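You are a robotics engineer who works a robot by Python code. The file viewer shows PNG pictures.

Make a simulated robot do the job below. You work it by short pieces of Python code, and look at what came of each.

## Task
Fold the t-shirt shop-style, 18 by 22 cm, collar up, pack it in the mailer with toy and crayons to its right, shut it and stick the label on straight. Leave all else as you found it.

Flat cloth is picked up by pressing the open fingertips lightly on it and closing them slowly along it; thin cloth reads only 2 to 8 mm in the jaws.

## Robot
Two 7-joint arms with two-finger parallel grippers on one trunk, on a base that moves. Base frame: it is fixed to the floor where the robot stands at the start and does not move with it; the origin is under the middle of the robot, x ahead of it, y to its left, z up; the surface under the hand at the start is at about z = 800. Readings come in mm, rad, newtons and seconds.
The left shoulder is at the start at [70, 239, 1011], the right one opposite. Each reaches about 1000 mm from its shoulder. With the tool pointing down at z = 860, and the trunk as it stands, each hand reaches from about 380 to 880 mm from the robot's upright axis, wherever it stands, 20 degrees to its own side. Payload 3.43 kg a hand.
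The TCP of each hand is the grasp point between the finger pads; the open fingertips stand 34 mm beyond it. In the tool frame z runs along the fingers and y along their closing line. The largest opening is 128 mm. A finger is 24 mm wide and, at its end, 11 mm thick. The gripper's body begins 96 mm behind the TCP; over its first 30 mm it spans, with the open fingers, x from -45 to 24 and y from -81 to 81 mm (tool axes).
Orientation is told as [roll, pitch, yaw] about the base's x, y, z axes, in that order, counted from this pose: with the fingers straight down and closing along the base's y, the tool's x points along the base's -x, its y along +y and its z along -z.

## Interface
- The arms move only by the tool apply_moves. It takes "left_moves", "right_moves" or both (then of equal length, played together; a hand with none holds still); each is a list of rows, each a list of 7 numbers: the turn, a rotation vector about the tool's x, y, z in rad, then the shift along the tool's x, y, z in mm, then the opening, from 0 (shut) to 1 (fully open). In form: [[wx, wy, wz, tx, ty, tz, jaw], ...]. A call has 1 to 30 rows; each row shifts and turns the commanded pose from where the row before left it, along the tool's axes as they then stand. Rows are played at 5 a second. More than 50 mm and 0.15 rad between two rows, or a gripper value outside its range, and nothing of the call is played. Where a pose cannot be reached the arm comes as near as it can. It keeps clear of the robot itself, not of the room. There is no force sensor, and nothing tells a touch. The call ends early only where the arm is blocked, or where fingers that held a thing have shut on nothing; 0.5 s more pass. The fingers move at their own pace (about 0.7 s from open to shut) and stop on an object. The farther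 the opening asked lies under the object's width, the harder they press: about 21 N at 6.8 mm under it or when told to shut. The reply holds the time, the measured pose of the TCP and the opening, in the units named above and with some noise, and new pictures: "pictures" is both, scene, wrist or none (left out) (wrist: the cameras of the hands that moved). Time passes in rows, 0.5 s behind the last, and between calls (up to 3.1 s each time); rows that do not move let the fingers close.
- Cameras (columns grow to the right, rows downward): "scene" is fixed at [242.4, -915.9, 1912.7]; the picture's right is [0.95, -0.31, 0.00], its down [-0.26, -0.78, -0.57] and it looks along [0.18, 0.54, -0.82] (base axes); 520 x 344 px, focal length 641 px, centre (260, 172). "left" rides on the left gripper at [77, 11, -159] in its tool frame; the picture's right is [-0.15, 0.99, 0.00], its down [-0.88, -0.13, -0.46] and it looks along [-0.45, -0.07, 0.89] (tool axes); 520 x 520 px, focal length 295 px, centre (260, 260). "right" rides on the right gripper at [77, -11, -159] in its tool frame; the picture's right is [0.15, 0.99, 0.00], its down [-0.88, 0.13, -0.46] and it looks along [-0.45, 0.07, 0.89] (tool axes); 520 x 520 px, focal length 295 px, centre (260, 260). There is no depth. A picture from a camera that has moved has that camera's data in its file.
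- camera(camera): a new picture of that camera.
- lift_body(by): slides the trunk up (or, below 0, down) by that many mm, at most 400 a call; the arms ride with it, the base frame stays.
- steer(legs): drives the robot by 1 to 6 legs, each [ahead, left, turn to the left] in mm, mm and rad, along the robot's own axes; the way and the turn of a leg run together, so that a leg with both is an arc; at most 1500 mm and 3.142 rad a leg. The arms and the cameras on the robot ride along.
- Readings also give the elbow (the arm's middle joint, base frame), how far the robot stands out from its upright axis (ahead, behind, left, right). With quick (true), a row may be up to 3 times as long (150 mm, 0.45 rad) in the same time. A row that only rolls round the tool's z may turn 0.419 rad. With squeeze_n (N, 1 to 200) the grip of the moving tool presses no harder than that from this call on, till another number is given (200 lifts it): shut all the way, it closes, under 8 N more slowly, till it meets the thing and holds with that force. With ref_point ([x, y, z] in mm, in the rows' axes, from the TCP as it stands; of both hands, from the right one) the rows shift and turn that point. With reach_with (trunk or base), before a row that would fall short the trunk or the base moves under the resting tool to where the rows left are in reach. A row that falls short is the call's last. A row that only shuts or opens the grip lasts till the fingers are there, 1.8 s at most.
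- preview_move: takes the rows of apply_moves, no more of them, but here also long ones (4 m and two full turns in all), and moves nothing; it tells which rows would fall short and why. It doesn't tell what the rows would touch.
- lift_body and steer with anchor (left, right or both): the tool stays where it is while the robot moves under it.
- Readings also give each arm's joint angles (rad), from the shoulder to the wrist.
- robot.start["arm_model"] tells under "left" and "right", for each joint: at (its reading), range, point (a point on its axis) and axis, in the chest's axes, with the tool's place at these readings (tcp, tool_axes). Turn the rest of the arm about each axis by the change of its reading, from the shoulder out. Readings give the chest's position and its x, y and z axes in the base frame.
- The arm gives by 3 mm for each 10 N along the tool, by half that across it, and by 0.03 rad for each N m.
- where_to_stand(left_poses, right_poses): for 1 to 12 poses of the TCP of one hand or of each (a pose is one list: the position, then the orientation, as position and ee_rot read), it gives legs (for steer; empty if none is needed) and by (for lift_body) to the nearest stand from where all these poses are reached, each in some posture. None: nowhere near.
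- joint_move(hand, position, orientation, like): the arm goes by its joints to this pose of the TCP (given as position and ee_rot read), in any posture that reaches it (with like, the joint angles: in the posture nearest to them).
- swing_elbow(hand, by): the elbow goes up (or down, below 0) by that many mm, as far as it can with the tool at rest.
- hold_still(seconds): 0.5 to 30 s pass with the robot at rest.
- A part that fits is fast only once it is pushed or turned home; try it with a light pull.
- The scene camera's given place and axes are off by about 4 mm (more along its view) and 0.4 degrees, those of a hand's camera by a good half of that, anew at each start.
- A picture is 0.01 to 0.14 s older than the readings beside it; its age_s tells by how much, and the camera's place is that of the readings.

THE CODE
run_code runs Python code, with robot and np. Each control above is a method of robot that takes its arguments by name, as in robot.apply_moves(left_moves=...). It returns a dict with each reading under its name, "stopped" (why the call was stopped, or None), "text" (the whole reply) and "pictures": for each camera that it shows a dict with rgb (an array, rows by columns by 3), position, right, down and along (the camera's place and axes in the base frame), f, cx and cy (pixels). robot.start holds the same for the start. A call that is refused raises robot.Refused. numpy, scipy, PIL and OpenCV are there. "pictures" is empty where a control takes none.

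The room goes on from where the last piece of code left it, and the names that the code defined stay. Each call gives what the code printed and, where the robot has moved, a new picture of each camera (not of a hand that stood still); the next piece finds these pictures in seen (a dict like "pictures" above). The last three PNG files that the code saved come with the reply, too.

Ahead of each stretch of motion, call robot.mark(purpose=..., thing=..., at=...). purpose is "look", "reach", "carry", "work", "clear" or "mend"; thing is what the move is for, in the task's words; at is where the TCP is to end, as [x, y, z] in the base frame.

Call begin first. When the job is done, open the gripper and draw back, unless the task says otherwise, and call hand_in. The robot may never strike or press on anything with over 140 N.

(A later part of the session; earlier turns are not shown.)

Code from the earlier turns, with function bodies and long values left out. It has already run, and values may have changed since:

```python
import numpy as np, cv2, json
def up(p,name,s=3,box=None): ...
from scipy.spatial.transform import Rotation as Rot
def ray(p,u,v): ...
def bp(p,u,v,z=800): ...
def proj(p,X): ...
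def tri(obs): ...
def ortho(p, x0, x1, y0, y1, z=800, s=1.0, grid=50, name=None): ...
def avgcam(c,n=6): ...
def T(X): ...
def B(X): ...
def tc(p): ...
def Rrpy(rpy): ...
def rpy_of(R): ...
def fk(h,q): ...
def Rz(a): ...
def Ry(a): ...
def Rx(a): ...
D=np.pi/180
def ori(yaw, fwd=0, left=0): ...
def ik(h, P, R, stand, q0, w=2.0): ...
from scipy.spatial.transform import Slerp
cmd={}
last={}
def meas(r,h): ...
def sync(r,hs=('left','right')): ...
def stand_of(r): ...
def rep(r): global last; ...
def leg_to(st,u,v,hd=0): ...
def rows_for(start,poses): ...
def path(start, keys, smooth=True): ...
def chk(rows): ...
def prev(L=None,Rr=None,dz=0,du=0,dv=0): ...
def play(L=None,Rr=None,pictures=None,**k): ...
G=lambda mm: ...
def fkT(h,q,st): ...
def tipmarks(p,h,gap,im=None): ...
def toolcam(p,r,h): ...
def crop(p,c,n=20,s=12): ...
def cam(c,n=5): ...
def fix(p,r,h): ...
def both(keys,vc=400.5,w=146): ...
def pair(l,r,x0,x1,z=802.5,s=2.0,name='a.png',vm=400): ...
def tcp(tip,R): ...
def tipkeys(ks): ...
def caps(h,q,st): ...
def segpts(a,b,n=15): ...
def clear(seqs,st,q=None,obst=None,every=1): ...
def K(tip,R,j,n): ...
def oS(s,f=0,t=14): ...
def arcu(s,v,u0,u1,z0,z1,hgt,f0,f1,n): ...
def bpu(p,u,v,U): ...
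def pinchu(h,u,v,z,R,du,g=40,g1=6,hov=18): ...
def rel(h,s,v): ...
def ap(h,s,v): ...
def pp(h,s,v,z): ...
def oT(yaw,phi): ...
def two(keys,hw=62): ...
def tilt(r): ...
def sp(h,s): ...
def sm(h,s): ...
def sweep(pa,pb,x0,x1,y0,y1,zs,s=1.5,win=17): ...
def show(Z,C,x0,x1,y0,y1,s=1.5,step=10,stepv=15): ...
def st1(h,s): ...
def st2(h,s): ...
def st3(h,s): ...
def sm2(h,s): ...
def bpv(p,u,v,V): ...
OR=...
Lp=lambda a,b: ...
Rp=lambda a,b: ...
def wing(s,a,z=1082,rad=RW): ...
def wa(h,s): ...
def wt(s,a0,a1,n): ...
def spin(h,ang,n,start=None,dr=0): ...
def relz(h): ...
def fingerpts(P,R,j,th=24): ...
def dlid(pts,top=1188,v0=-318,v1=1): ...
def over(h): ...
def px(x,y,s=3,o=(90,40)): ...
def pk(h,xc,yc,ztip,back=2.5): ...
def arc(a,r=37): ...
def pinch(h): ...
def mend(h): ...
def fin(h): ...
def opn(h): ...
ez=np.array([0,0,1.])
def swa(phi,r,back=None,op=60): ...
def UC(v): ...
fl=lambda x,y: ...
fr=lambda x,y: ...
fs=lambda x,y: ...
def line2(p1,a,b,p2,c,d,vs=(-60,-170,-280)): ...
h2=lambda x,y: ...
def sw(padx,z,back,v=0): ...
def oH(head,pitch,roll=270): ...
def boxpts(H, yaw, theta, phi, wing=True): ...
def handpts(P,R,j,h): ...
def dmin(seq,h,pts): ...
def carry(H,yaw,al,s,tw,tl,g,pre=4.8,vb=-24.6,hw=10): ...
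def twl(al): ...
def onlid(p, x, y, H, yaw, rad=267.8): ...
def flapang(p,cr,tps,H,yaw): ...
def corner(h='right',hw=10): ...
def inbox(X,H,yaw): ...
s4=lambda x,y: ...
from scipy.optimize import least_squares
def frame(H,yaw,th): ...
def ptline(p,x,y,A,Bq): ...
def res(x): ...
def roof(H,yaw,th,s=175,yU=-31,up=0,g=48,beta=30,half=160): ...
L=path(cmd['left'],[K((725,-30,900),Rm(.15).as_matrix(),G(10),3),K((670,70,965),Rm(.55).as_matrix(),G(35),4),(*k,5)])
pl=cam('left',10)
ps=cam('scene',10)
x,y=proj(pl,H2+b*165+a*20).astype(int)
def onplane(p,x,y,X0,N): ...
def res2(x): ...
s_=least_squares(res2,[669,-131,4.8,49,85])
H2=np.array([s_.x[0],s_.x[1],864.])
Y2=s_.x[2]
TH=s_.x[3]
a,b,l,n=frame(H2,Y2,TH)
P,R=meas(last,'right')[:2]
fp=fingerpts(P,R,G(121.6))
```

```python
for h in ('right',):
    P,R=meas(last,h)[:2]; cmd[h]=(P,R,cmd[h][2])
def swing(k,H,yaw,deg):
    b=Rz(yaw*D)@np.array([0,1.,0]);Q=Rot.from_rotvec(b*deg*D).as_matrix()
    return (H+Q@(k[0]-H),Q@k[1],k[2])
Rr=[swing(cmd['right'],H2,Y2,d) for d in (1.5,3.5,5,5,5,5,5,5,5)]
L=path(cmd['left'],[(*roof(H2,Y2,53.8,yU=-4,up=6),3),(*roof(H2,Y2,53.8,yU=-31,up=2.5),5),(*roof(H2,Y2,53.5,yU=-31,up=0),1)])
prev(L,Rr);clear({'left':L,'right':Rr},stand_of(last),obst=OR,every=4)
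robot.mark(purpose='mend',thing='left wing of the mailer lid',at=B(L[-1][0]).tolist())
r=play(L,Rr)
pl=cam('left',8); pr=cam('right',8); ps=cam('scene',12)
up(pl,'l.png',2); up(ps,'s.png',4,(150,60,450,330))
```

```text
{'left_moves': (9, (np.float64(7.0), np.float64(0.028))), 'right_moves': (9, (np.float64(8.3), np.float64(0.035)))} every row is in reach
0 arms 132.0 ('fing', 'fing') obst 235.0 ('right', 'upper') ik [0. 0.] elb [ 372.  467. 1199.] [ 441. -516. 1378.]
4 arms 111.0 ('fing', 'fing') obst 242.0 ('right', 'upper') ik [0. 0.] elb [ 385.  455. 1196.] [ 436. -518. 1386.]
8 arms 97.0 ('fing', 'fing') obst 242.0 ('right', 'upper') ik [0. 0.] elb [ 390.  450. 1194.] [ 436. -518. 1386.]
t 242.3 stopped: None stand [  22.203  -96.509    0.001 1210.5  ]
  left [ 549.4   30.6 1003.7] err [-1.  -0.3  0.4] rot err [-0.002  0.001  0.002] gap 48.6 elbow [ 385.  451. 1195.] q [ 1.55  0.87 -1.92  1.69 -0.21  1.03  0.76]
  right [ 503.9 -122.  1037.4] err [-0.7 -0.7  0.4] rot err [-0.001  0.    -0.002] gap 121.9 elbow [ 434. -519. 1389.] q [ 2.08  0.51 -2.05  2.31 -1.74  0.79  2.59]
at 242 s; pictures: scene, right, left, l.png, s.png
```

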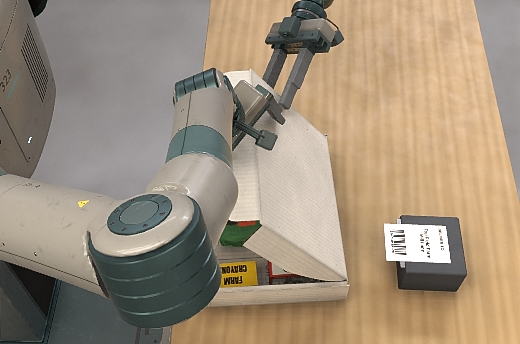

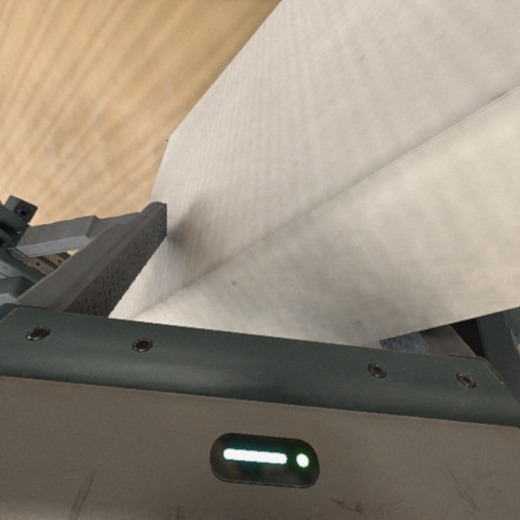

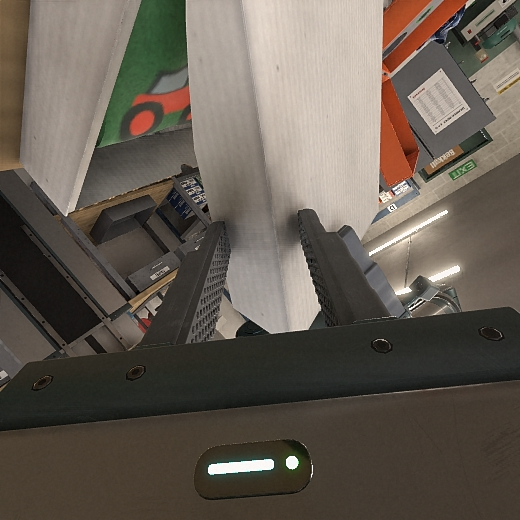

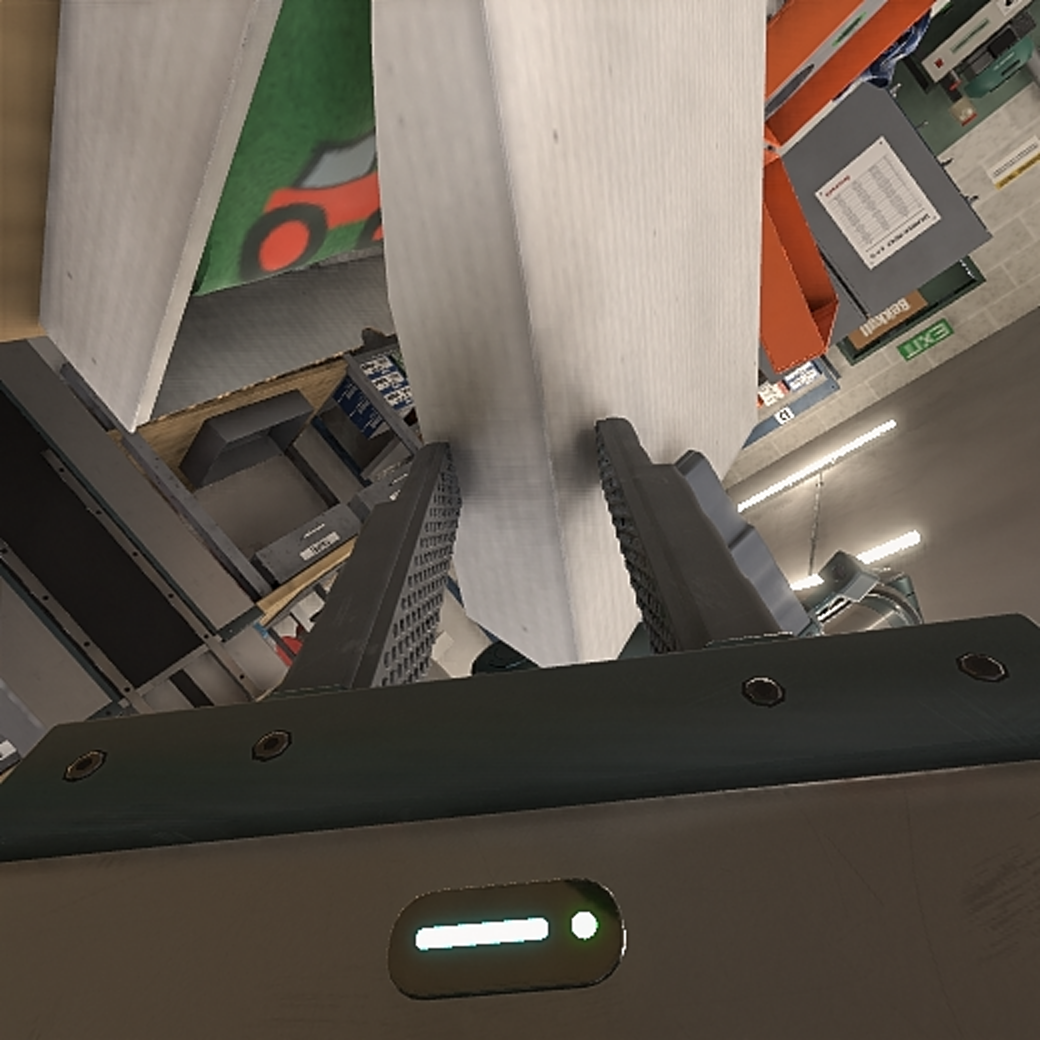

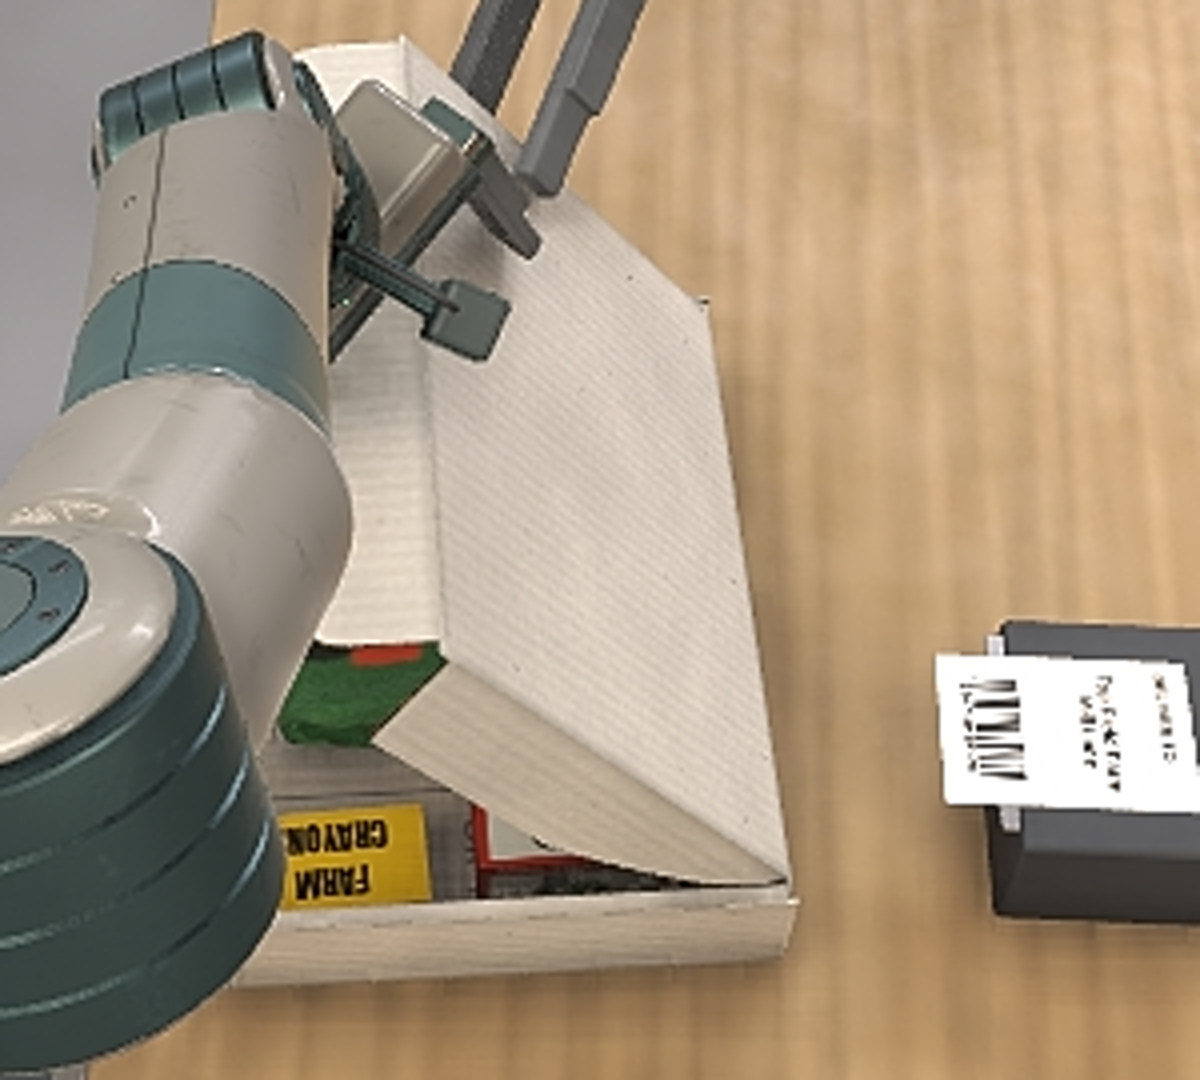

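```python
def res3(x):
    H=np.array([x[0],x[1],864.]);a,b,l,n=frame(H,x[2],x[3]);o=[];k=.6
    o+=list(proj(ps,H+b*171-a*1.5)-s4(708,298));o+=list(proj(ps,H-b*171-a*1.5)-s4(797,897))
    o+=list(proj(ps,H+b*161+l*268-n*1.5)-s4(403,36));o+=list(proj(ps,H-b*161+l*268-n*1.5)-s4(442,657))
    o+=list(k*(proj(pl,H+b*171+a*269.5)-h2(133,432)))
    for q_ in ((255,0),(152,350)): o.append(k*ptline(pl,*h2(*q_),H+b*171,H+b*171+a*269))
    for q_ in ((490,0),(583,660)): o.append(k*ptline(pl,*h2(*q_),H+b*(161)-n+l*50,H+b*(161)-n+l*250))
    w=n*np.sin(x[4]*D)+b*np.cos(x[4]*D)
    for q_ in ((392,300),(412,400),(462,590)): o.append(k*ptline(pl,*h2(*q_),H+b*(161.5)+w*52+l*50,H+b*(161.5)+w*52+l*250))
    return np.array(o)
s_=least_squares(res3,[669,-131,4.8,54,95]);print(s_.x.round(1),s_.fun.round(1))
H3=np.array([s_.x[0],s_.x[1],864.]);Y3=s_.x[2];TH3=s_.x[3];a,b,l,n=frame(H3,Y3,TH3)
P,R=meas(last,'left')[:2];e=R[:,1]*np.sign(R[:,1]@n)
for nm,X in (('U',P+34*R[:,2]-e*24.3),('Lo',P+34*R[:,2]+e*24.3)): print(nm,[round((X-H3)@d_,1) for d_ in (l,b,n)])
RW_=cmd['right'][1]
def rwing(H,yaw,th,y,R=None,s=175,w=38):
    R=RW_ if R is None else R
    a,b,l,n=frame(H,yaw,th);X=H+l*s+n*w+b*y
    cs=[R@np.array([x_,y_,34.]) for x_ in (-12,12) for y_ in (-11,11)];c=max(cs,key=lambda c:c@b)
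    return (X-c,R,0)
P0=cmd['right'][0];k=rwing(H3,Y3,TH3,-185)
Rr=path(cmd['right'],[(P0+[-22,-30,40],None,G(118),2),(P0+[-45,-110,95],None,G(100),3),(k[0]+[-25,-30,75],None,G(30),4),(*k,3),(*rwing(H3,Y3,TH3,-153),4)])
prev(None,Rr);BX=boxpts(H3,Y3,TH3,48);print(dmin(Rr,'right',BX))
q=clear({'right':Rr},stand_of(last),obst=OR,every=3);print(q['right'].round(2))
```

```text
[ 668.7 -130.7    4.9   54.    95.6] [ 0.7 -0.9  0.8  2.3 -0.3 -2.7  0.2  0.4 -0.7 -0.7  0.5  0.6 -0.6 -0.6 -0.4  0.8 -0.4]
U [np.float64(174.9), np.float64(129.3), np.float64(-1.1)]
Lo [np.float64(174.5), np.float64(153.6), np.float64(41.0)]
{'right_moves': (16, (np.float64(54.8), np.float64(0.0)))} every row is in reach
[5, 4, 13, 20, 19, 12, 18, 19, 42, 38, 31, 22, 13, 5, 3, 4]
0 arms 116.0 ('fing', 'fing') obst 252.0 ('right', 'upper') ik [0.] elb [ 387.  454. 1195.] [ 420. -533. 1400.]
3 arms 207.0 ('fing', 'fing') obst 275.0 ('right', 'upper') ik [0.] elb [ 387.  454. 1195.] [ 347. -611. 1416.]
6 arms 311.0 ('fing', 'fing') obst 212.0 ('right', 'body') ik [0.] elb [ 387.  454. 1195.] [ 263. -704. 1344.]
9 arms 350.0 ('fing', 'fing') obst 133.0 ('right', 'body') ik [0.] elb [ 387.  454. 1195.] [ 256. -719. 1304.]
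12 arms 315.0 ('fing', 'fing') obst 133.0 ('right', 'fore') ik [0.] elb [ 387.  454. 1195.] [ 298. -699. 1301.]
15 arms 292.0 ('fing', 'fing') obst 142.0 ('right', 'fore') ik [0.] elb [ 387.  454. 1195.] [ 315. -687. 1308.]
[ 2.04  1.03 -2.15  2.22 -1.54  0.85  1.87]
at 242 s; pictures: scene
```

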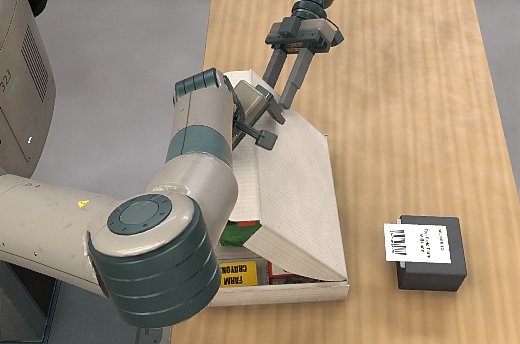

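```python
Rr=path(cmd['right'],[(P0+[-14,-28,42],None,G(120),2),(P0+[-46,-105,95],None,G(105),3),(k[0]+[-25,-25,80],None,G(35),5),(*k,3),(*rwing(H3,Y3,TH3,-152.5),4)])
print(dmin(Rr,'right',BX))
kL=cmd['left'];L=[kL]*len(Rr)
for th in (52,49.5,47.5,46):
    Rr.append(rwing(H3,Y3,th,-152.5));L.append(swing(kL,H3,Y3,th-TH3))
prev(L,Rr)
robot.mark(purpose='mend',thing='right wing of the mailer lid',at=B(Rr[-1][0]).tolist())
r=play(L,Rr)
pl=cam('left',8); pr=cam('right',8); ps=cam('scene',12);print(tilt(last))
up(pr,'r.png',2); up(ps,'s.png',4,(150,60,450,330))
```

```text
[8, 8, 16, 20, 22, 16, 14, 15, 21, 37, 34, 29, 22, 14, 6, 3, 4]
{'left_moves': (21, (np.float64(7.6), np.float64(0.044))), 'right_moves': (21, (np.float64(42.9), np.float64(0.0)))} every row is in reach
t 247.6 stopped: None stand [  21.637  -97.884    0.001 1210.9  ]
  left [531.8  27.8 987.9] err [-0.2 -1.5  0.5] rot err [-0.003 -0.003 -0.005] gap 47.0 elbow [ 371.  463. 1192.] q [ 1.54  0.92 -1.91  1.78 -0.29  0.92  0.68]
  right [ 527.3 -325.4  988.8] err [-0.5 -2.4  0.3] rot err [-0.    -0.003  0.001] gap 0.0 elbow [ 307. -698. 1289.] q [ 1.98  1.06 -2.12  2.28 -1.63  0.86  1.93]
[ 3.6 -0.3]
at 248 s; pictures: scene, right, left, r.png, s.png
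```

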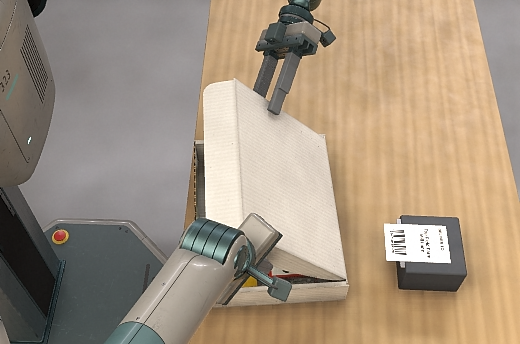

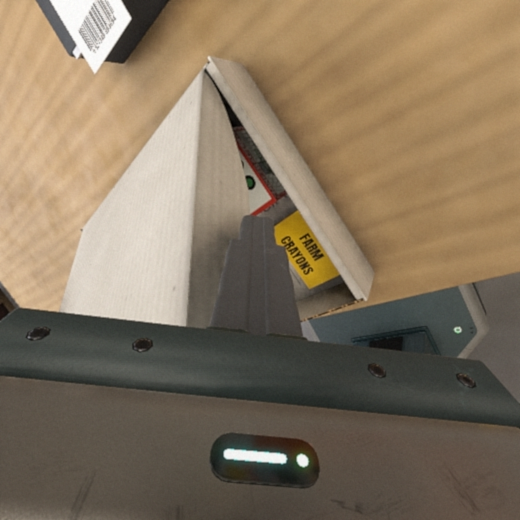

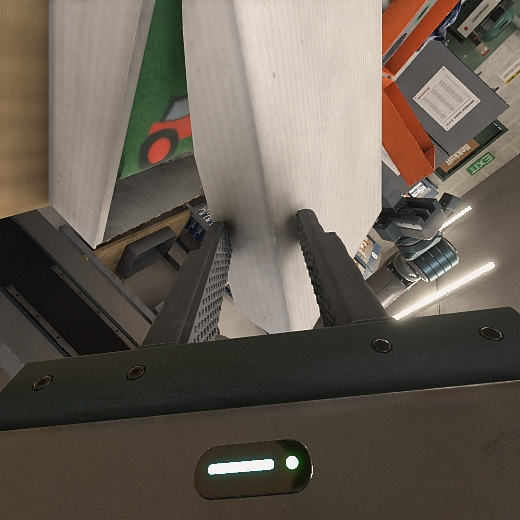

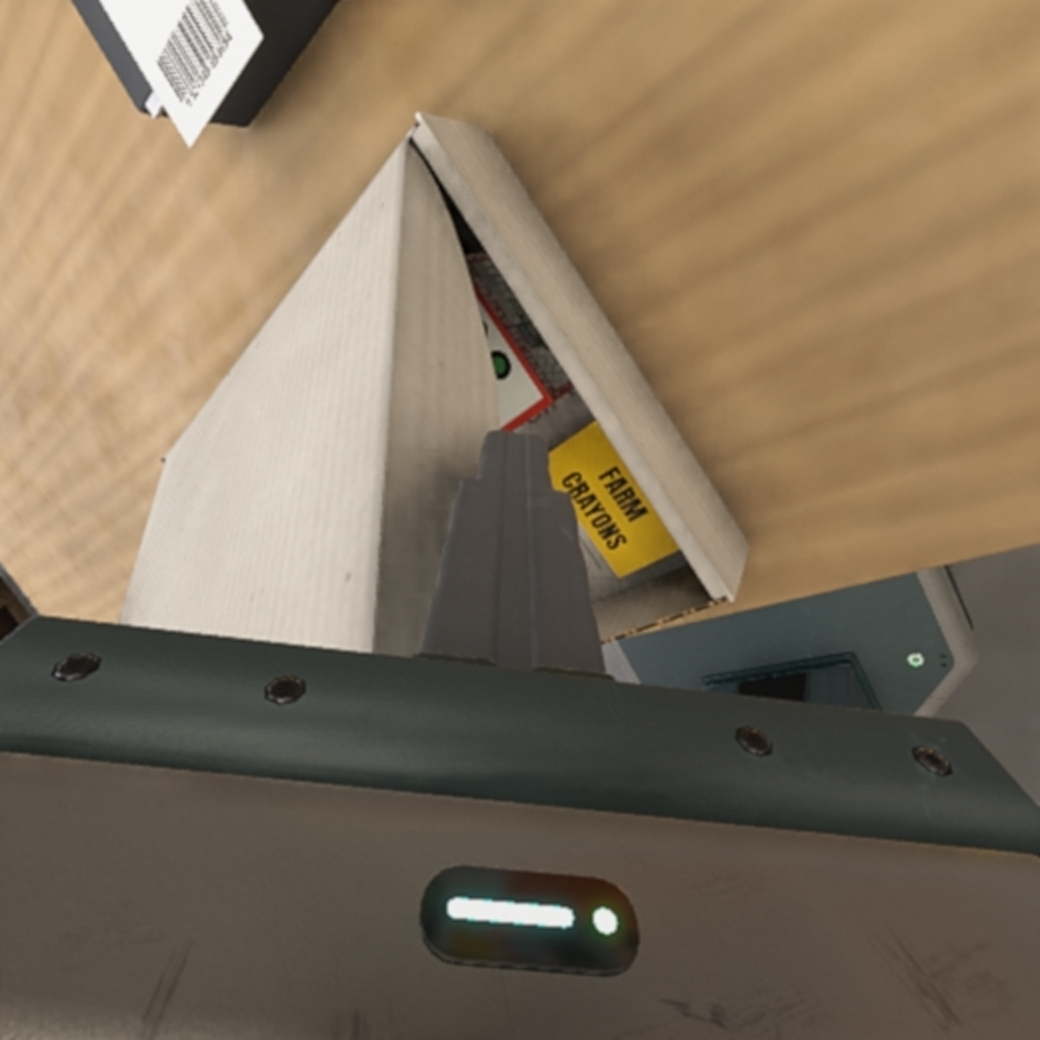

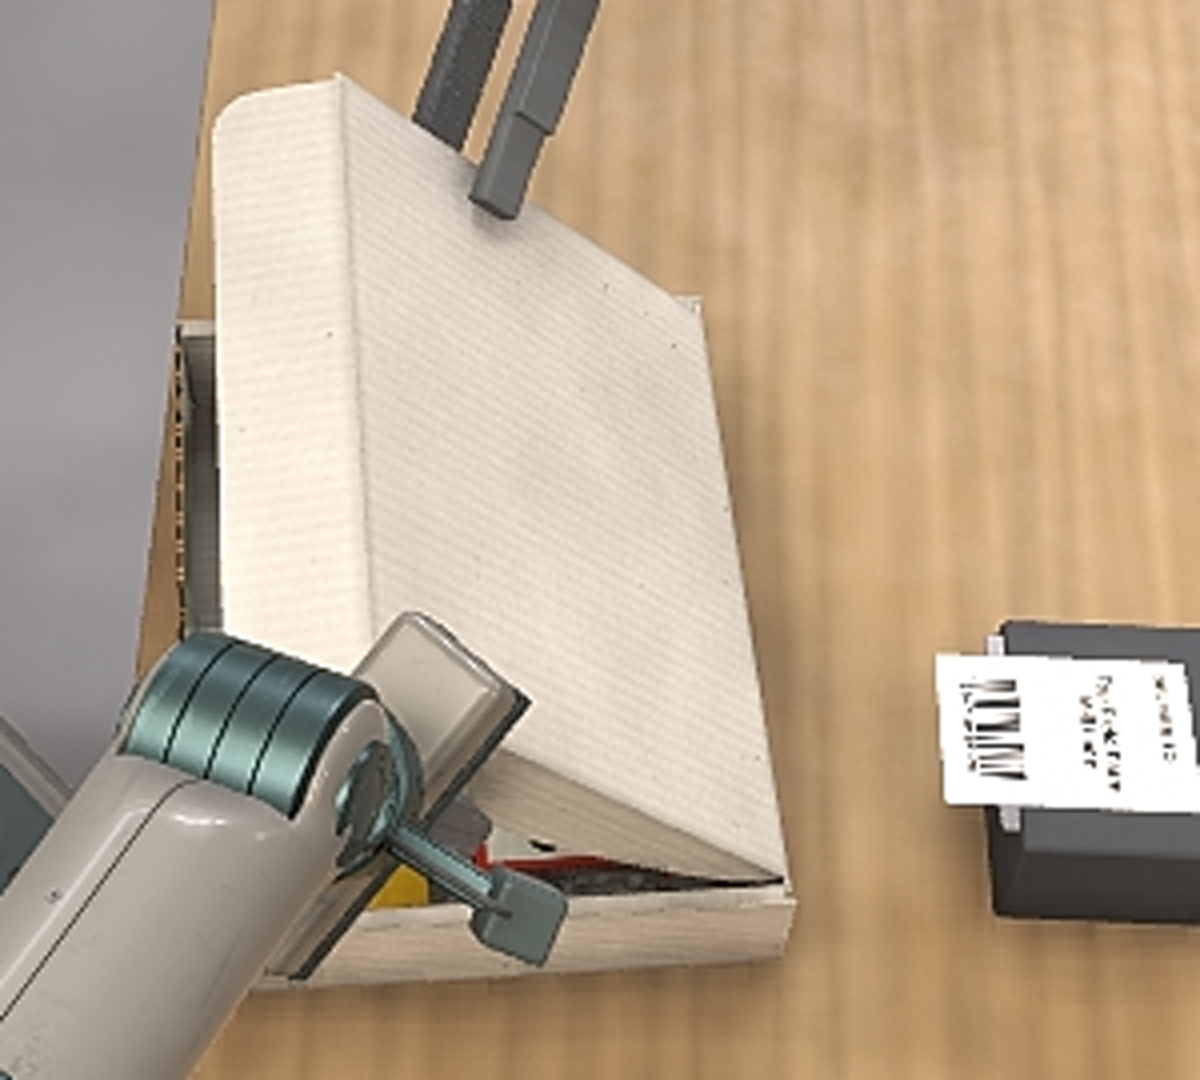

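```python
L=[];Rr=[]
for i,th in enumerate((43.5,40,36.5,33,30,28)):
    d=np.array([0.5*(i+1),0,0]);k=rwing(H3,Y3,th,-152.5);Rr.append((k[0]+d,k[1],0));k=swing(kL,H3,Y3,th-TH3);L.append((k[0]+d,k[1],k[2]))
prev(L,Rr);clear({'left':L,'right':Rr},stand_of(last),obst=OR,every=5)
print(dmin(L[-1:],'left',boxpts(H3,Y3,90,0)[:384]),dmin(Rr[-1:],'right',boxpts(H3,Y3,90,0)[:384]))
robot.mark(purpose='work',thing='mailer lid',at=B(L[-1][0]).tolist())
r=play(L,Rr)
pl=cam('left',8); pr=cam('right',8); ps=cam('scene',12);print(tilt(last))
up(pl,'l.png',2);up(pr,'r.png',2); up(ps,'s.png',4,(150,60,450,330))
```

```text
{'left_moves': (6, (np.float64(10.3), np.float64(0.061))), 'right_moves': (6, (np.float64(10.8), np.float64(0.0)))} every row is in reach
0 arms 290.0 ('fing', 'fing') obst 127.0 ('right', 'fore') ik [0. 0.] elb [ 371.  466. 1189.] [ 311. -695. 1286.]
5 arms 289.0 ('fing', 'fing') obst 109.0 ('right', 'fore') ik [0. 0.] elb [ 350.  482. 1178.] [ 313. -698. 1264.]
[34] [38]
t 249.3 stopped: None stand [  21.159  -97.738    0.001 1212.1  ]
  left [502.5  25.1 944.6] err [-0.5 -1.5  1.1] rot err [-0.001 -0.004  0.001] gap 46.7 elbow [ 348.  482. 1183.] q [ 1.5   0.98 -1.95  1.96 -0.48  0.66  0.5 ]
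  right [ 507.8 -326.2  938.3] err [ 0.4 -1.2  0.7] rot err [ 0.002 -0.004  0.001] gap 0.0 elbow [ 309. -701. 1266.] q [ 1.89  1.08 -2.17  2.33 -1.83  0.79  2.03]
[ 3.2 -0.1]
at 249 s; pictures: scene, right, left, l.png, r.png, s.png
```

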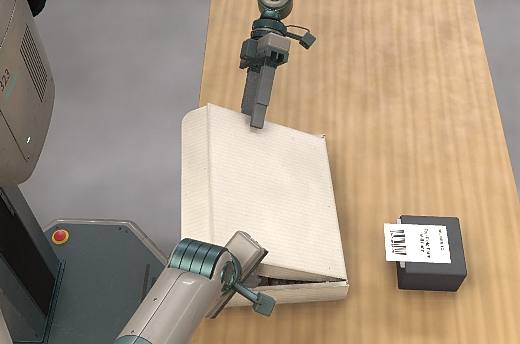

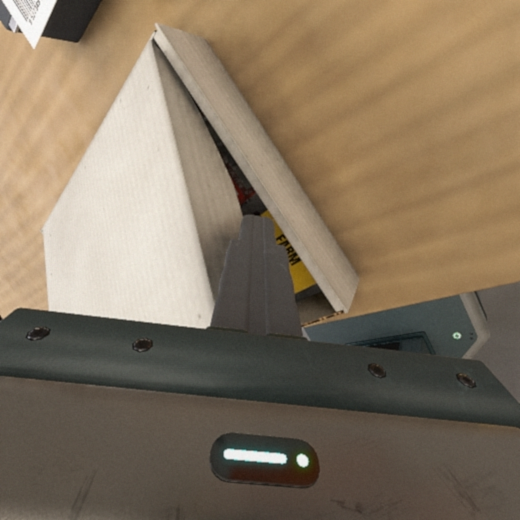

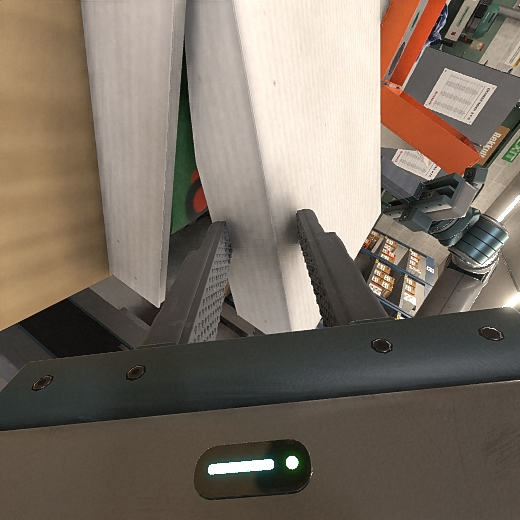

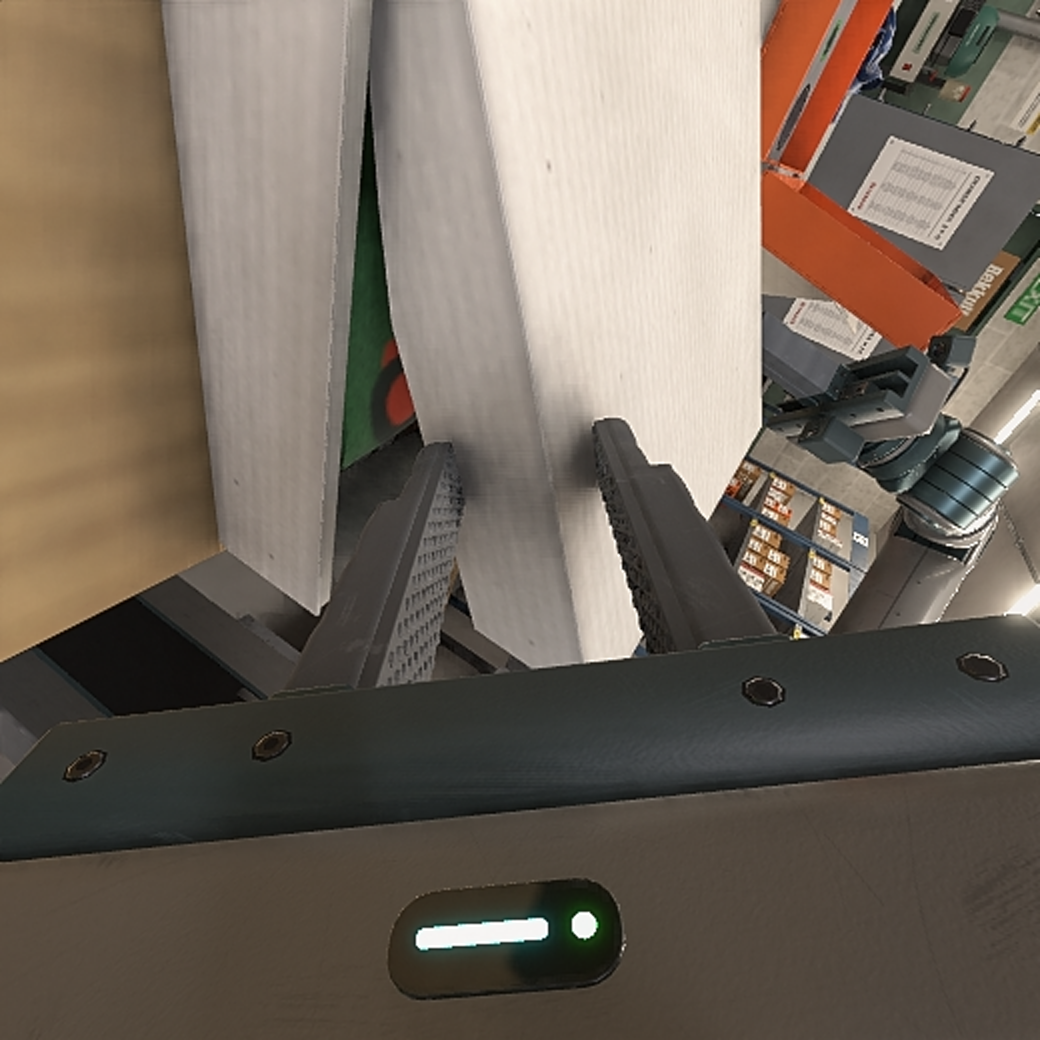

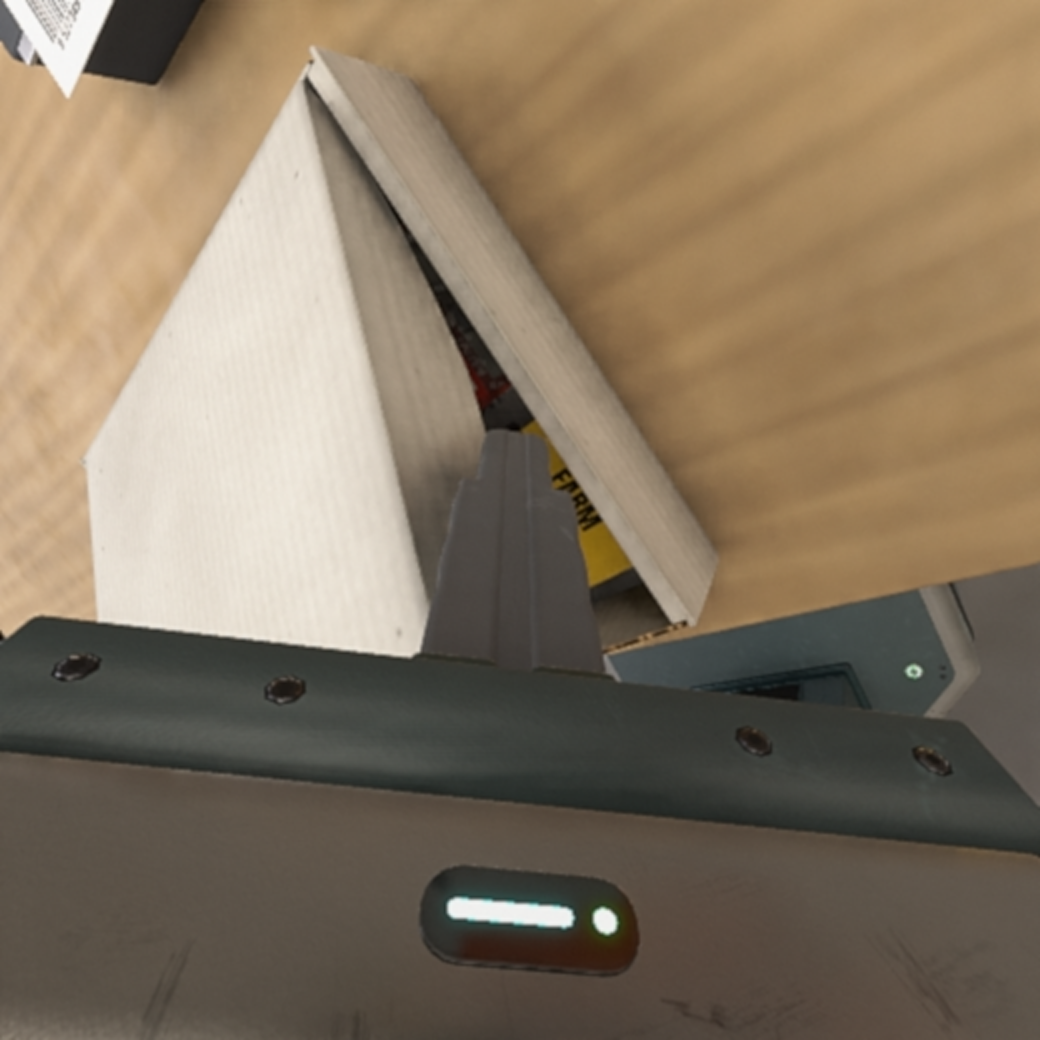

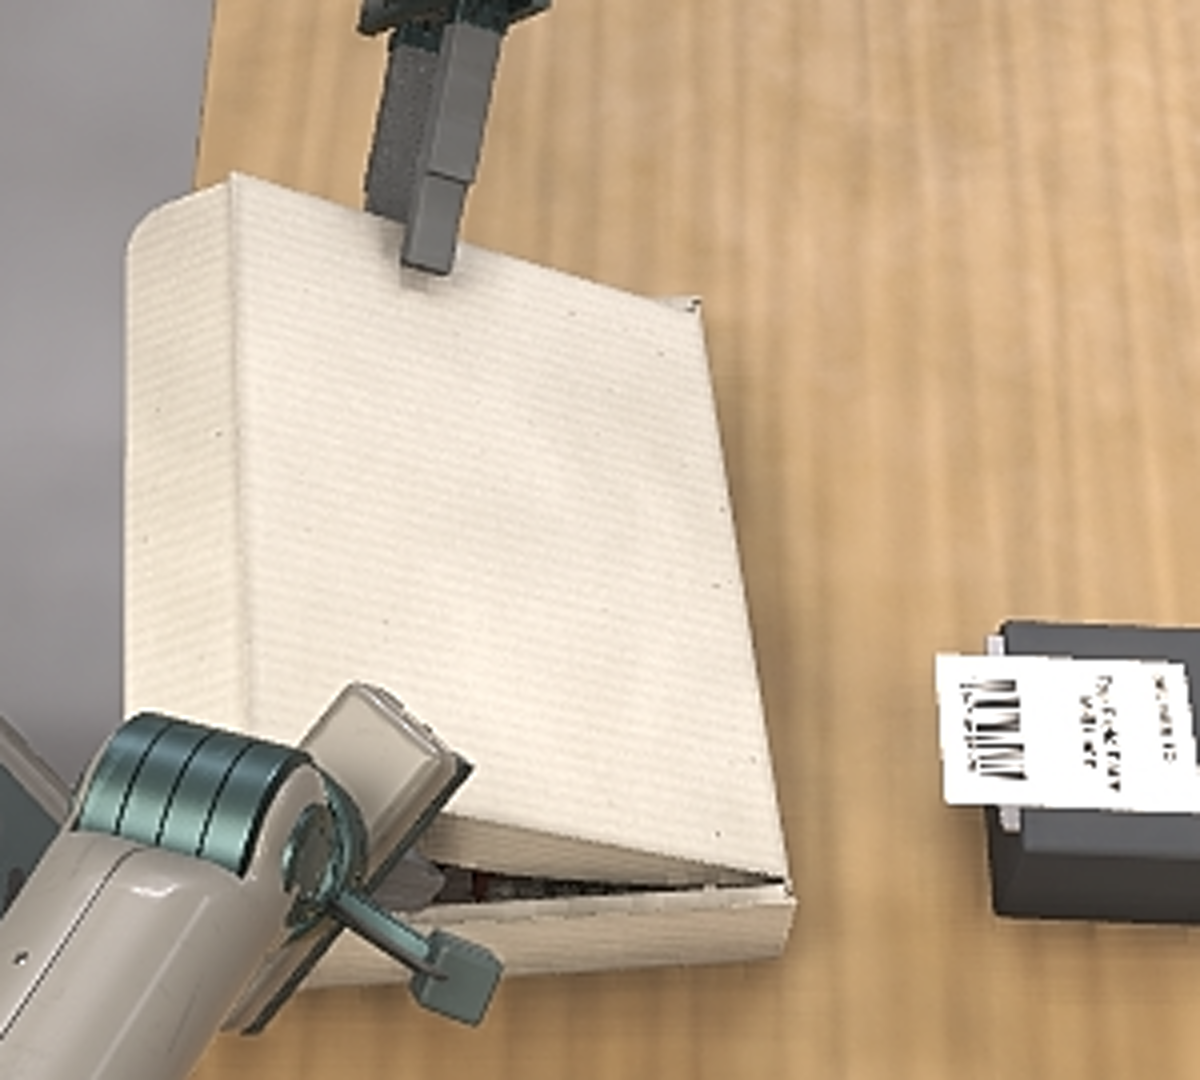

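```python
def fitbox(obs,x0,show=True):
    # obs: (pic,(x,y),name,weight); names are corners or lines of the model
    def model(x):
        H=np.array([x[0],x[1],864.]);a,b,l,n=frame(H,x[2],x[3]);f=l*np.cos(x[4]*D)+n*np.sin(x[4]*D);fo=l*np.sin(x[4]*D)-n*np.cos(x[4]*D);C=H+l*267
        m={'FL':H+b*171-a*1.5,'FR':H-b*171-a*1.5,'NL':H+b*171+a*269.5,'NR':H-b*171+a*269.5,'CL':C+b*161+l-n*1.5,'CR':C-b*161+l-n*1.5}
        m['crease']=(C+l*.8-n*1.2+b*100,C+l*.8-n*1.2-b*100);m['tip']=(C+f*58+fo*1.5+b*100,C+f*58+fo*1.5-b*100)
        m['hinge']=(H-a*1.2+ez*1.2+b*100,H-a*1.2+ez*1.2-b*100);m['front']=(m['NL'],m['NR']);m['left']=(m['NL'],m['FL']);m['right']=(m['NR'],m['FR'])
        m['backfoot']=(m['FL']-ez*63,m['FR']-ez*63)
        return m
    def f(x):
        m=model(x);o=[]
        for p,q_,nm,w in obs:
            if isinstance(m[nm],tuple): o.append(w*ptline(p,*q_,*m[nm]))
            else: o+=list(w*(proj(p,m[nm])-q_))
        return np.r_[o,0.002*(x-np.array(x0))]
    s=least_squares(f,x0)
    if show: print(s.x.round(1),s.fun[:-5].round(1))
    return s.x
x=fitbox([(ps,s4(700,298),'FL',.7),(ps,s4(795,897),'FR',.5),(ps,s4(234,172),'CL',.7),(ps,s4(251,700),'crease',1),(ps,s4(127,300),'tip',1),(ps,s4(125,700),'tip',1),
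  (pr,h2(313,46),'FR',.7),(pr,h2(694,625),'NR',.7),(pl,h2(318,615),'NL',.6),(pl,h2(345,0),'left',.6)],[669,-131,5,28,48])
H4=np.array([x[0],x[1],864.]);Y4=x[2];TH4=x[3];PH4=x[4]
def onflap(H,yaw,th,phi,r=38,fwd=20,g=60,off=0,vb=0,pre=0):
    a,b,l,n=frame(H,yaw,th);f=l*np.cos(phi*D)+n*np.sin(phi*D);fo=l*np.sin(phi*D)-n*np.cos(phi*D)
    c=H+l*267+f*r+fo*(1.5+off)+b*vb-l*pre
    R=Rz(yaw*D)@ori(180,fwd)
    return (c-R@np.array([12,0,34.]),R,G(g))
k=onflap(H4,Y4,22,PH4,off=12);print(k[0].round(),k[1].round(2))
q=np.array(last['right_joint angles']);st=stand_of(last)
for k in (onflap(H4,Y4,22,PH4,off=12),onflap(H4+[15,0,0],Y4,22,102),onflap(H4+[15,0,0],Y4,9,102)):
    for i in range(3): q,e,p=ik('right',k[0],k[1],st,q,w=5)
    print(q.round(2),round(e,1),p[3].round(),p[5].round())
```

```text
[ 666.8 -130.1    5.8   29.2   56.5] [ 0.3 -0.8  0.8  0.9 -0.6 -1.2 -0.6 -0.4  0.3 -0.2  0.3  0.6 -0.2 -0.7 -1.1 -0. ]
[ 359. -161.  981.] [[ 0.93  0.1   0.34]
 [ 0.09 -0.99  0.03]
 [ 0.34 -0.   -0.94]]
[ 2.07  0.12 -2.04  2.46 -1.73  1.14  2.22] 59.6 [ 471. -356. 1407.] [ 334. -119. 1209.]
[ 2.02  0.17 -2.15  2.46 -1.93  1.12  2.24] 28.3 [ 480. -381. 1383.] [ 353. -145. 1177.]
[ 1.87  0.12 -2.25  2.46 -2.15  1.17  2.38] 23.6 [ 503. -360. 1322.] [ 339. -149. 1114.]
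at 249 s; pictures: none, as the robot has not moved
```

```python
for fwd,vb,dz in ((10,0,0),(10,30,0),(8,45,0),(5,30,0),(10,0,-150),(10,20,-120)):
    q=np.array(last['right_joint angles']);s2=np.array(st,float);s2[3]+=dz;out=[]
    for k in (onflap(H4,Y4,22,PH4,off=12,fwd=fwd,vb=vb),onflap(H4+[15,0,0],Y4,22,102,fwd=fwd,vb=vb),onflap(H4+[15,0,0],Y4,9,102,fwd=fwd,vb=vb)):
        for i in range(2): q,e,p=ik('right',k[0],k[1],s2,q,w=5)
        out.append((q[[3,5,6]].round(2).tolist(),round(float(e),1),p[3].round().tolist()))
    print(fwd,vb,dz,out)
print(p[1].round(),p[5].round())
```

```text
10 0 0 [([2.46, 1.09, 2.06], 29.4, [470.0, -406.0, 1396.0]), ([2.45, 1.09, 2.06], 0.0, [478.0, -428.0, 1369.0]), ([2.45, 1.12, 2.16], 0.0, [499.0, -414.0, 1310.0])]
10 30 0 [([2.46, 1.1, 2.15], 16.7, [474.0, -373.0, 1398.0]), ([2.41, 1.08, 2.1], 0.0, [483.0, -392.0, 1372.0]), ([2.4, 1.11, 2.2], 0.0, [503.0, -377.0, 1315.0])]
8 45 0 [([2.46, 1.09, 2.17], 3.8, [476.0, -366.0, 1396.0]), ([2.36, 1.07, 2.06], 0.0, [485.0, -381.0, 1371.0]), ([2.36, 1.08, 2.16], 0.0, [504.0, -365.0, 1317.0])]
5 30 0 [([2.46, 1.07, 2.08], 1.4, [474.0, -393.0, 1393.0]), ([2.35, 1.06, 1.96], 0.0, [483.0, -405.0, 1368.0]), ([2.35, 1.06, 2.06], 0.0, [502.0, -390.0, 1315.0])]
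10 0 -150 [([2.46, 1.18, 1.83], 0.0, [386.0, -474.0, 1340.0]), ([2.38, 1.18, 1.76], 0.0, [409.0, -475.0, 1313.0]), ([2.46, 1.14, 1.91], 0.0, [438.0, -456.0, 1281.0])]
10 20 -120 [([2.46, 1.14, 1.92], 1.7, [407.0, -438.0, 1363.0]), ([2.39, 1.13, 1.85], 0.0, [427.0, -442.0, 1334.0]), ([2.44, 1.11, 2.0], 0.0, [457.0, -421.0, 1296.0])]
[  88. -335. 1093.] [ 360. -143. 1131.]
at 249 s; pictures: none, as the robot has not moved
```

```python
FW,VB=8,35
kL=cmd['left'];kR=cmd['right']
L=[swing(kL,H4,Y4,d) for d in (-2.5,-5,-6)]
Rr=[(swing(kR,H4,Y4,d)[0],kR[1],0) for d in (-2.5,-5,-6)]
TH5=TH4-6;a,b,l,n=frame(H4,Y4,TH5)
k1=onflap(H4,Y4,TH5,PH4,fwd=FW,vb=VB,off=22);k2=onflap(H4,Y4,TH5,PH4,fwd=FW,vb=VB,off=3);k3=onflap(H4,Y4,TH5,PH4+9,fwd=FW,vb=VB)
Rm=Slerp([0,1],Rot.from_matrix([kR[1],k1[1]]));P1=Rr[-1][0]
Rr+=path(Rr[-1],[(P1-b*22+ez*30+a*15,Rm(.15).as_matrix(),G(5),2),(k1[0]-b*160+ez*28-a*30,Rm(.6).as_matrix(),G(30),3),(*k1,5),(*k2,2),(*k3,2)])
L+=[L[-1]]*(len(Rr)-3)
prev(L,Rr);BX=boxpts(H4,Y4,TH5,PH4);print(dmin(Rr[3:],'right',BX),dmin(L[-1:],'left',BX[:384]))
q=clear({'left':L,'right':Rr},stand_of(last),obst=OR,every=4);print(q['right'].round(2))
```

```text
{'left_moves': (17, (np.float64(7.3), np.float64(0.044))), 'right_moves': (17, (np.float64(55.5), np.float64(0.139)))} right hand would fall short: row 7, 8, 9, 10, 11, 12, 13, 14, 15, 16, 17 (row 7: joint 4 at its end (1 is at the shoulder); short by 7.0 mm and 0.017 rad; another posture of the arm reaches the last pose; with reach_with the robot looks for a place from which the rows are in reach)
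[5, 11, 5, 9, 30, 34, 35, 33, 28, 24, 15, 9, 6, 5] [18]
0 arms 289.0 ('fing', 'fing') obst 107.0 ('right', 'fore') ik [0. 0.] elb [ 348.  484. 1179.] [ 313. -698. 1262.]
4 arms 313.0 ('fing', 'fing') obst 120.0 ('right', 'fore') ik [0. 0.] elb [ 345.  486. 1176.] [ 290. -710. 1273.]
8 arms 238.0 ('fing', 'fing') obst 236.0 ('right', 'fore') ik [ 0. 39.] elb [ 345.  486. 1176.] [ 390. -589. 1385.]
12 arms 152.0 ('fing', 'fing') obst 323.0 ('right', 'upper') ik [ 0.  10.2] elb [ 345.  486. 1176.] [ 466. -377. 1413.]
16 arms 141.0 ('fing', 'fing') obst 309.0 ('right', 'upper') ik [0.  0.6] elb [ 345.  486. 1176.] [ 476. -378. 1393.]
[ 2.03  0.17 -2.02  2.46 -1.67  1.07  2.15]
at 249 s; pictures: scene
```

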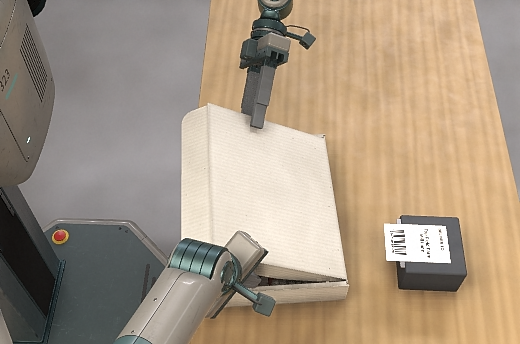

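```python
L=[swing(kL,H4,Y4,d) for d in (-2.5,-5,-6)]
Rr=[(swing(kR,H4,Y4,d)[0],kR[1],0) for d in (-2.5,-5,-6)]
Rv=Rz(Y4*D)@ori(180,4);Rm=Slerp([0,1],Rot.from_matrix([kR[1],Rv]))
Rr+=path(Rr[-1],[(P1-b*20+ez*45-a*5,Rm(.25).as_matrix(),G(5),2),K(H4+a*170-b*160+ez*115,Rm(.62).as_matrix(),G(25),2),K(H4+a*215-b*30+ez*132,Rv,G(50),4),(k1[0]+ez*4,k1[1],k1[2],3),(*k2,2),(*k3,2)])
L+=[L[-1]]*(len(Rr)-3)
prev(L,Rr);print(dmin(Rr[3:],'right',BX))
q=clear({'left':L,'right':Rr},stand_of(last),obst=OR,every=3);print(q['right'].round(2))
```

```text
{'left_moves': (18, (np.float64(7.3), np.float64(0.044))), 'right_moves': (18, (np.float64(47.8), np.float64(0.172)))} every row is in reach
[7, 11, 20, 31, 33, 35, 34, 31, 22, 25, 27, 17, 9, 6, 5]
0 arms 289.0 ('fing', 'fing') obst 107.0 ('right', 'fore') ik [0. 0.] elb [ 348.  484. 1179.] [ 313. -698. 1262.]
3 arms 305.0 ('fing', 'fing') obst 110.0 ('right', 'fore') ik [0.  0.1] elb [ 345.  486. 1176.] [ 307. -701. 1272.]
6 arms 288.0 ('fing', 'fing') obst 179.0 ('right', 'fore') ik [0. 0.] elb [ 345.  486. 1176.] [ 355. -647. 1339.]
9 arms 199.0 ('fing', 'fing') obst 240.0 ('right', 'upper') ik [0. 0.] elb [ 345.  486. 1176.] [ 426. -535. 1388.]
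12 arms 159.0 ('fing', 'fing') obst 305.0 ('right', 'upper') ik [0.  0.1] elb [ 345.  486. 1176.] [ 460. -413. 1413.]
15 arms 144.0 ('fing', 'fing') obst 308.0 ('right', 'upper') ik [0. 4.] elb [ 345.  486. 1176.] [ 475. -380. 1394.]
17 arms 141.0 ('fing', 'fing') obst 304.0 ('right', 'upper') ik [0.  0.6] elb [ 345.  486. 1176.] [ 478. -381. 1387.]
[ 2.02  0.18 -2.    2.46 -1.67  1.09  2.15]
at 249 s; pictures: scene
```

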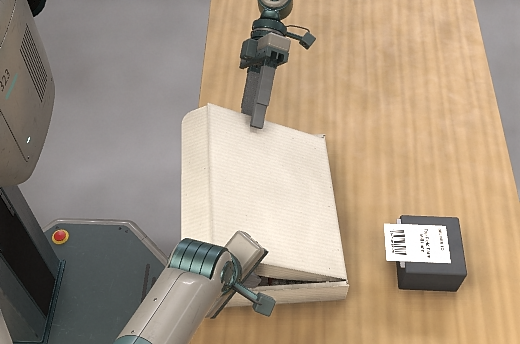

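```python
L=L[:3];Rr=Rr[:3]
Rr+=path(Rr[-1],[(P1-b*20+ez*45-a*5,Rm(.25).as_matrix(),G(5),2),K(H4+a*170-b*165+ez*115,Rm(.54).as_matrix(),G(25),2),K(H4+a*215-b*35+ez*132,Rv,G(50),4),(k1[0]+ez*4,k1[1],k1[2],3),(*onflap(H4,Y4,TH5,PH4,fwd=FW,vb=VB,off=5),2)])
L+=[L[-1]]*(len(Rr)-3)
prev(L,Rr);print(dmin(Rr[3:],'right',BX))
robot.mark(purpose='reach',thing='tuck flap of the mailer lid',at=B(Rr[-1][0]).tolist())
r=play(L,Rr)
pl=cam('left',8); pr=cam('right',8); ps=cam('scene',12);print(tilt(last))
up(pl,'l.png',2);up(pr,'r.png',2); up(ps,'s.png',4,(150,60,450,330))
```

```text
{'left_moves': (16, (np.float64(7.3), np.float64(0.044))), 'right_moves': (16, (np.float64(49.1), np.float64(0.135)))} every row is in reach
[6, 11, 21, 32, 32, 34, 34, 31, 22, 25, 27, 19, 10]
t 253.7 stopped: None stand [  21.52   -95.799    0.001 1206.3  ]
  left [495.2  25.8 928.5] err [-0.3 -0.   0.8] rot err [ 0.002 -0.004  0.001] gap 46.7 elbow [ 341.  487. 1176.] q [ 1.5   1.   -1.96  2.02 -0.56  0.57  0.46]
  right [ 367.8 -126.5  985. ] err [ 0.4 -1.3 -0.7] rot err [-0.002 -0.002  0.   ] gap 60.2 elbow [ 471. -384. 1395.] q [ 2.06  0.18 -1.97  2.49 -1.63  1.09  2.16]
[3.5 1.4]
at 254 s; pictures: scene, right, left, l.png, r.png, s.png
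```

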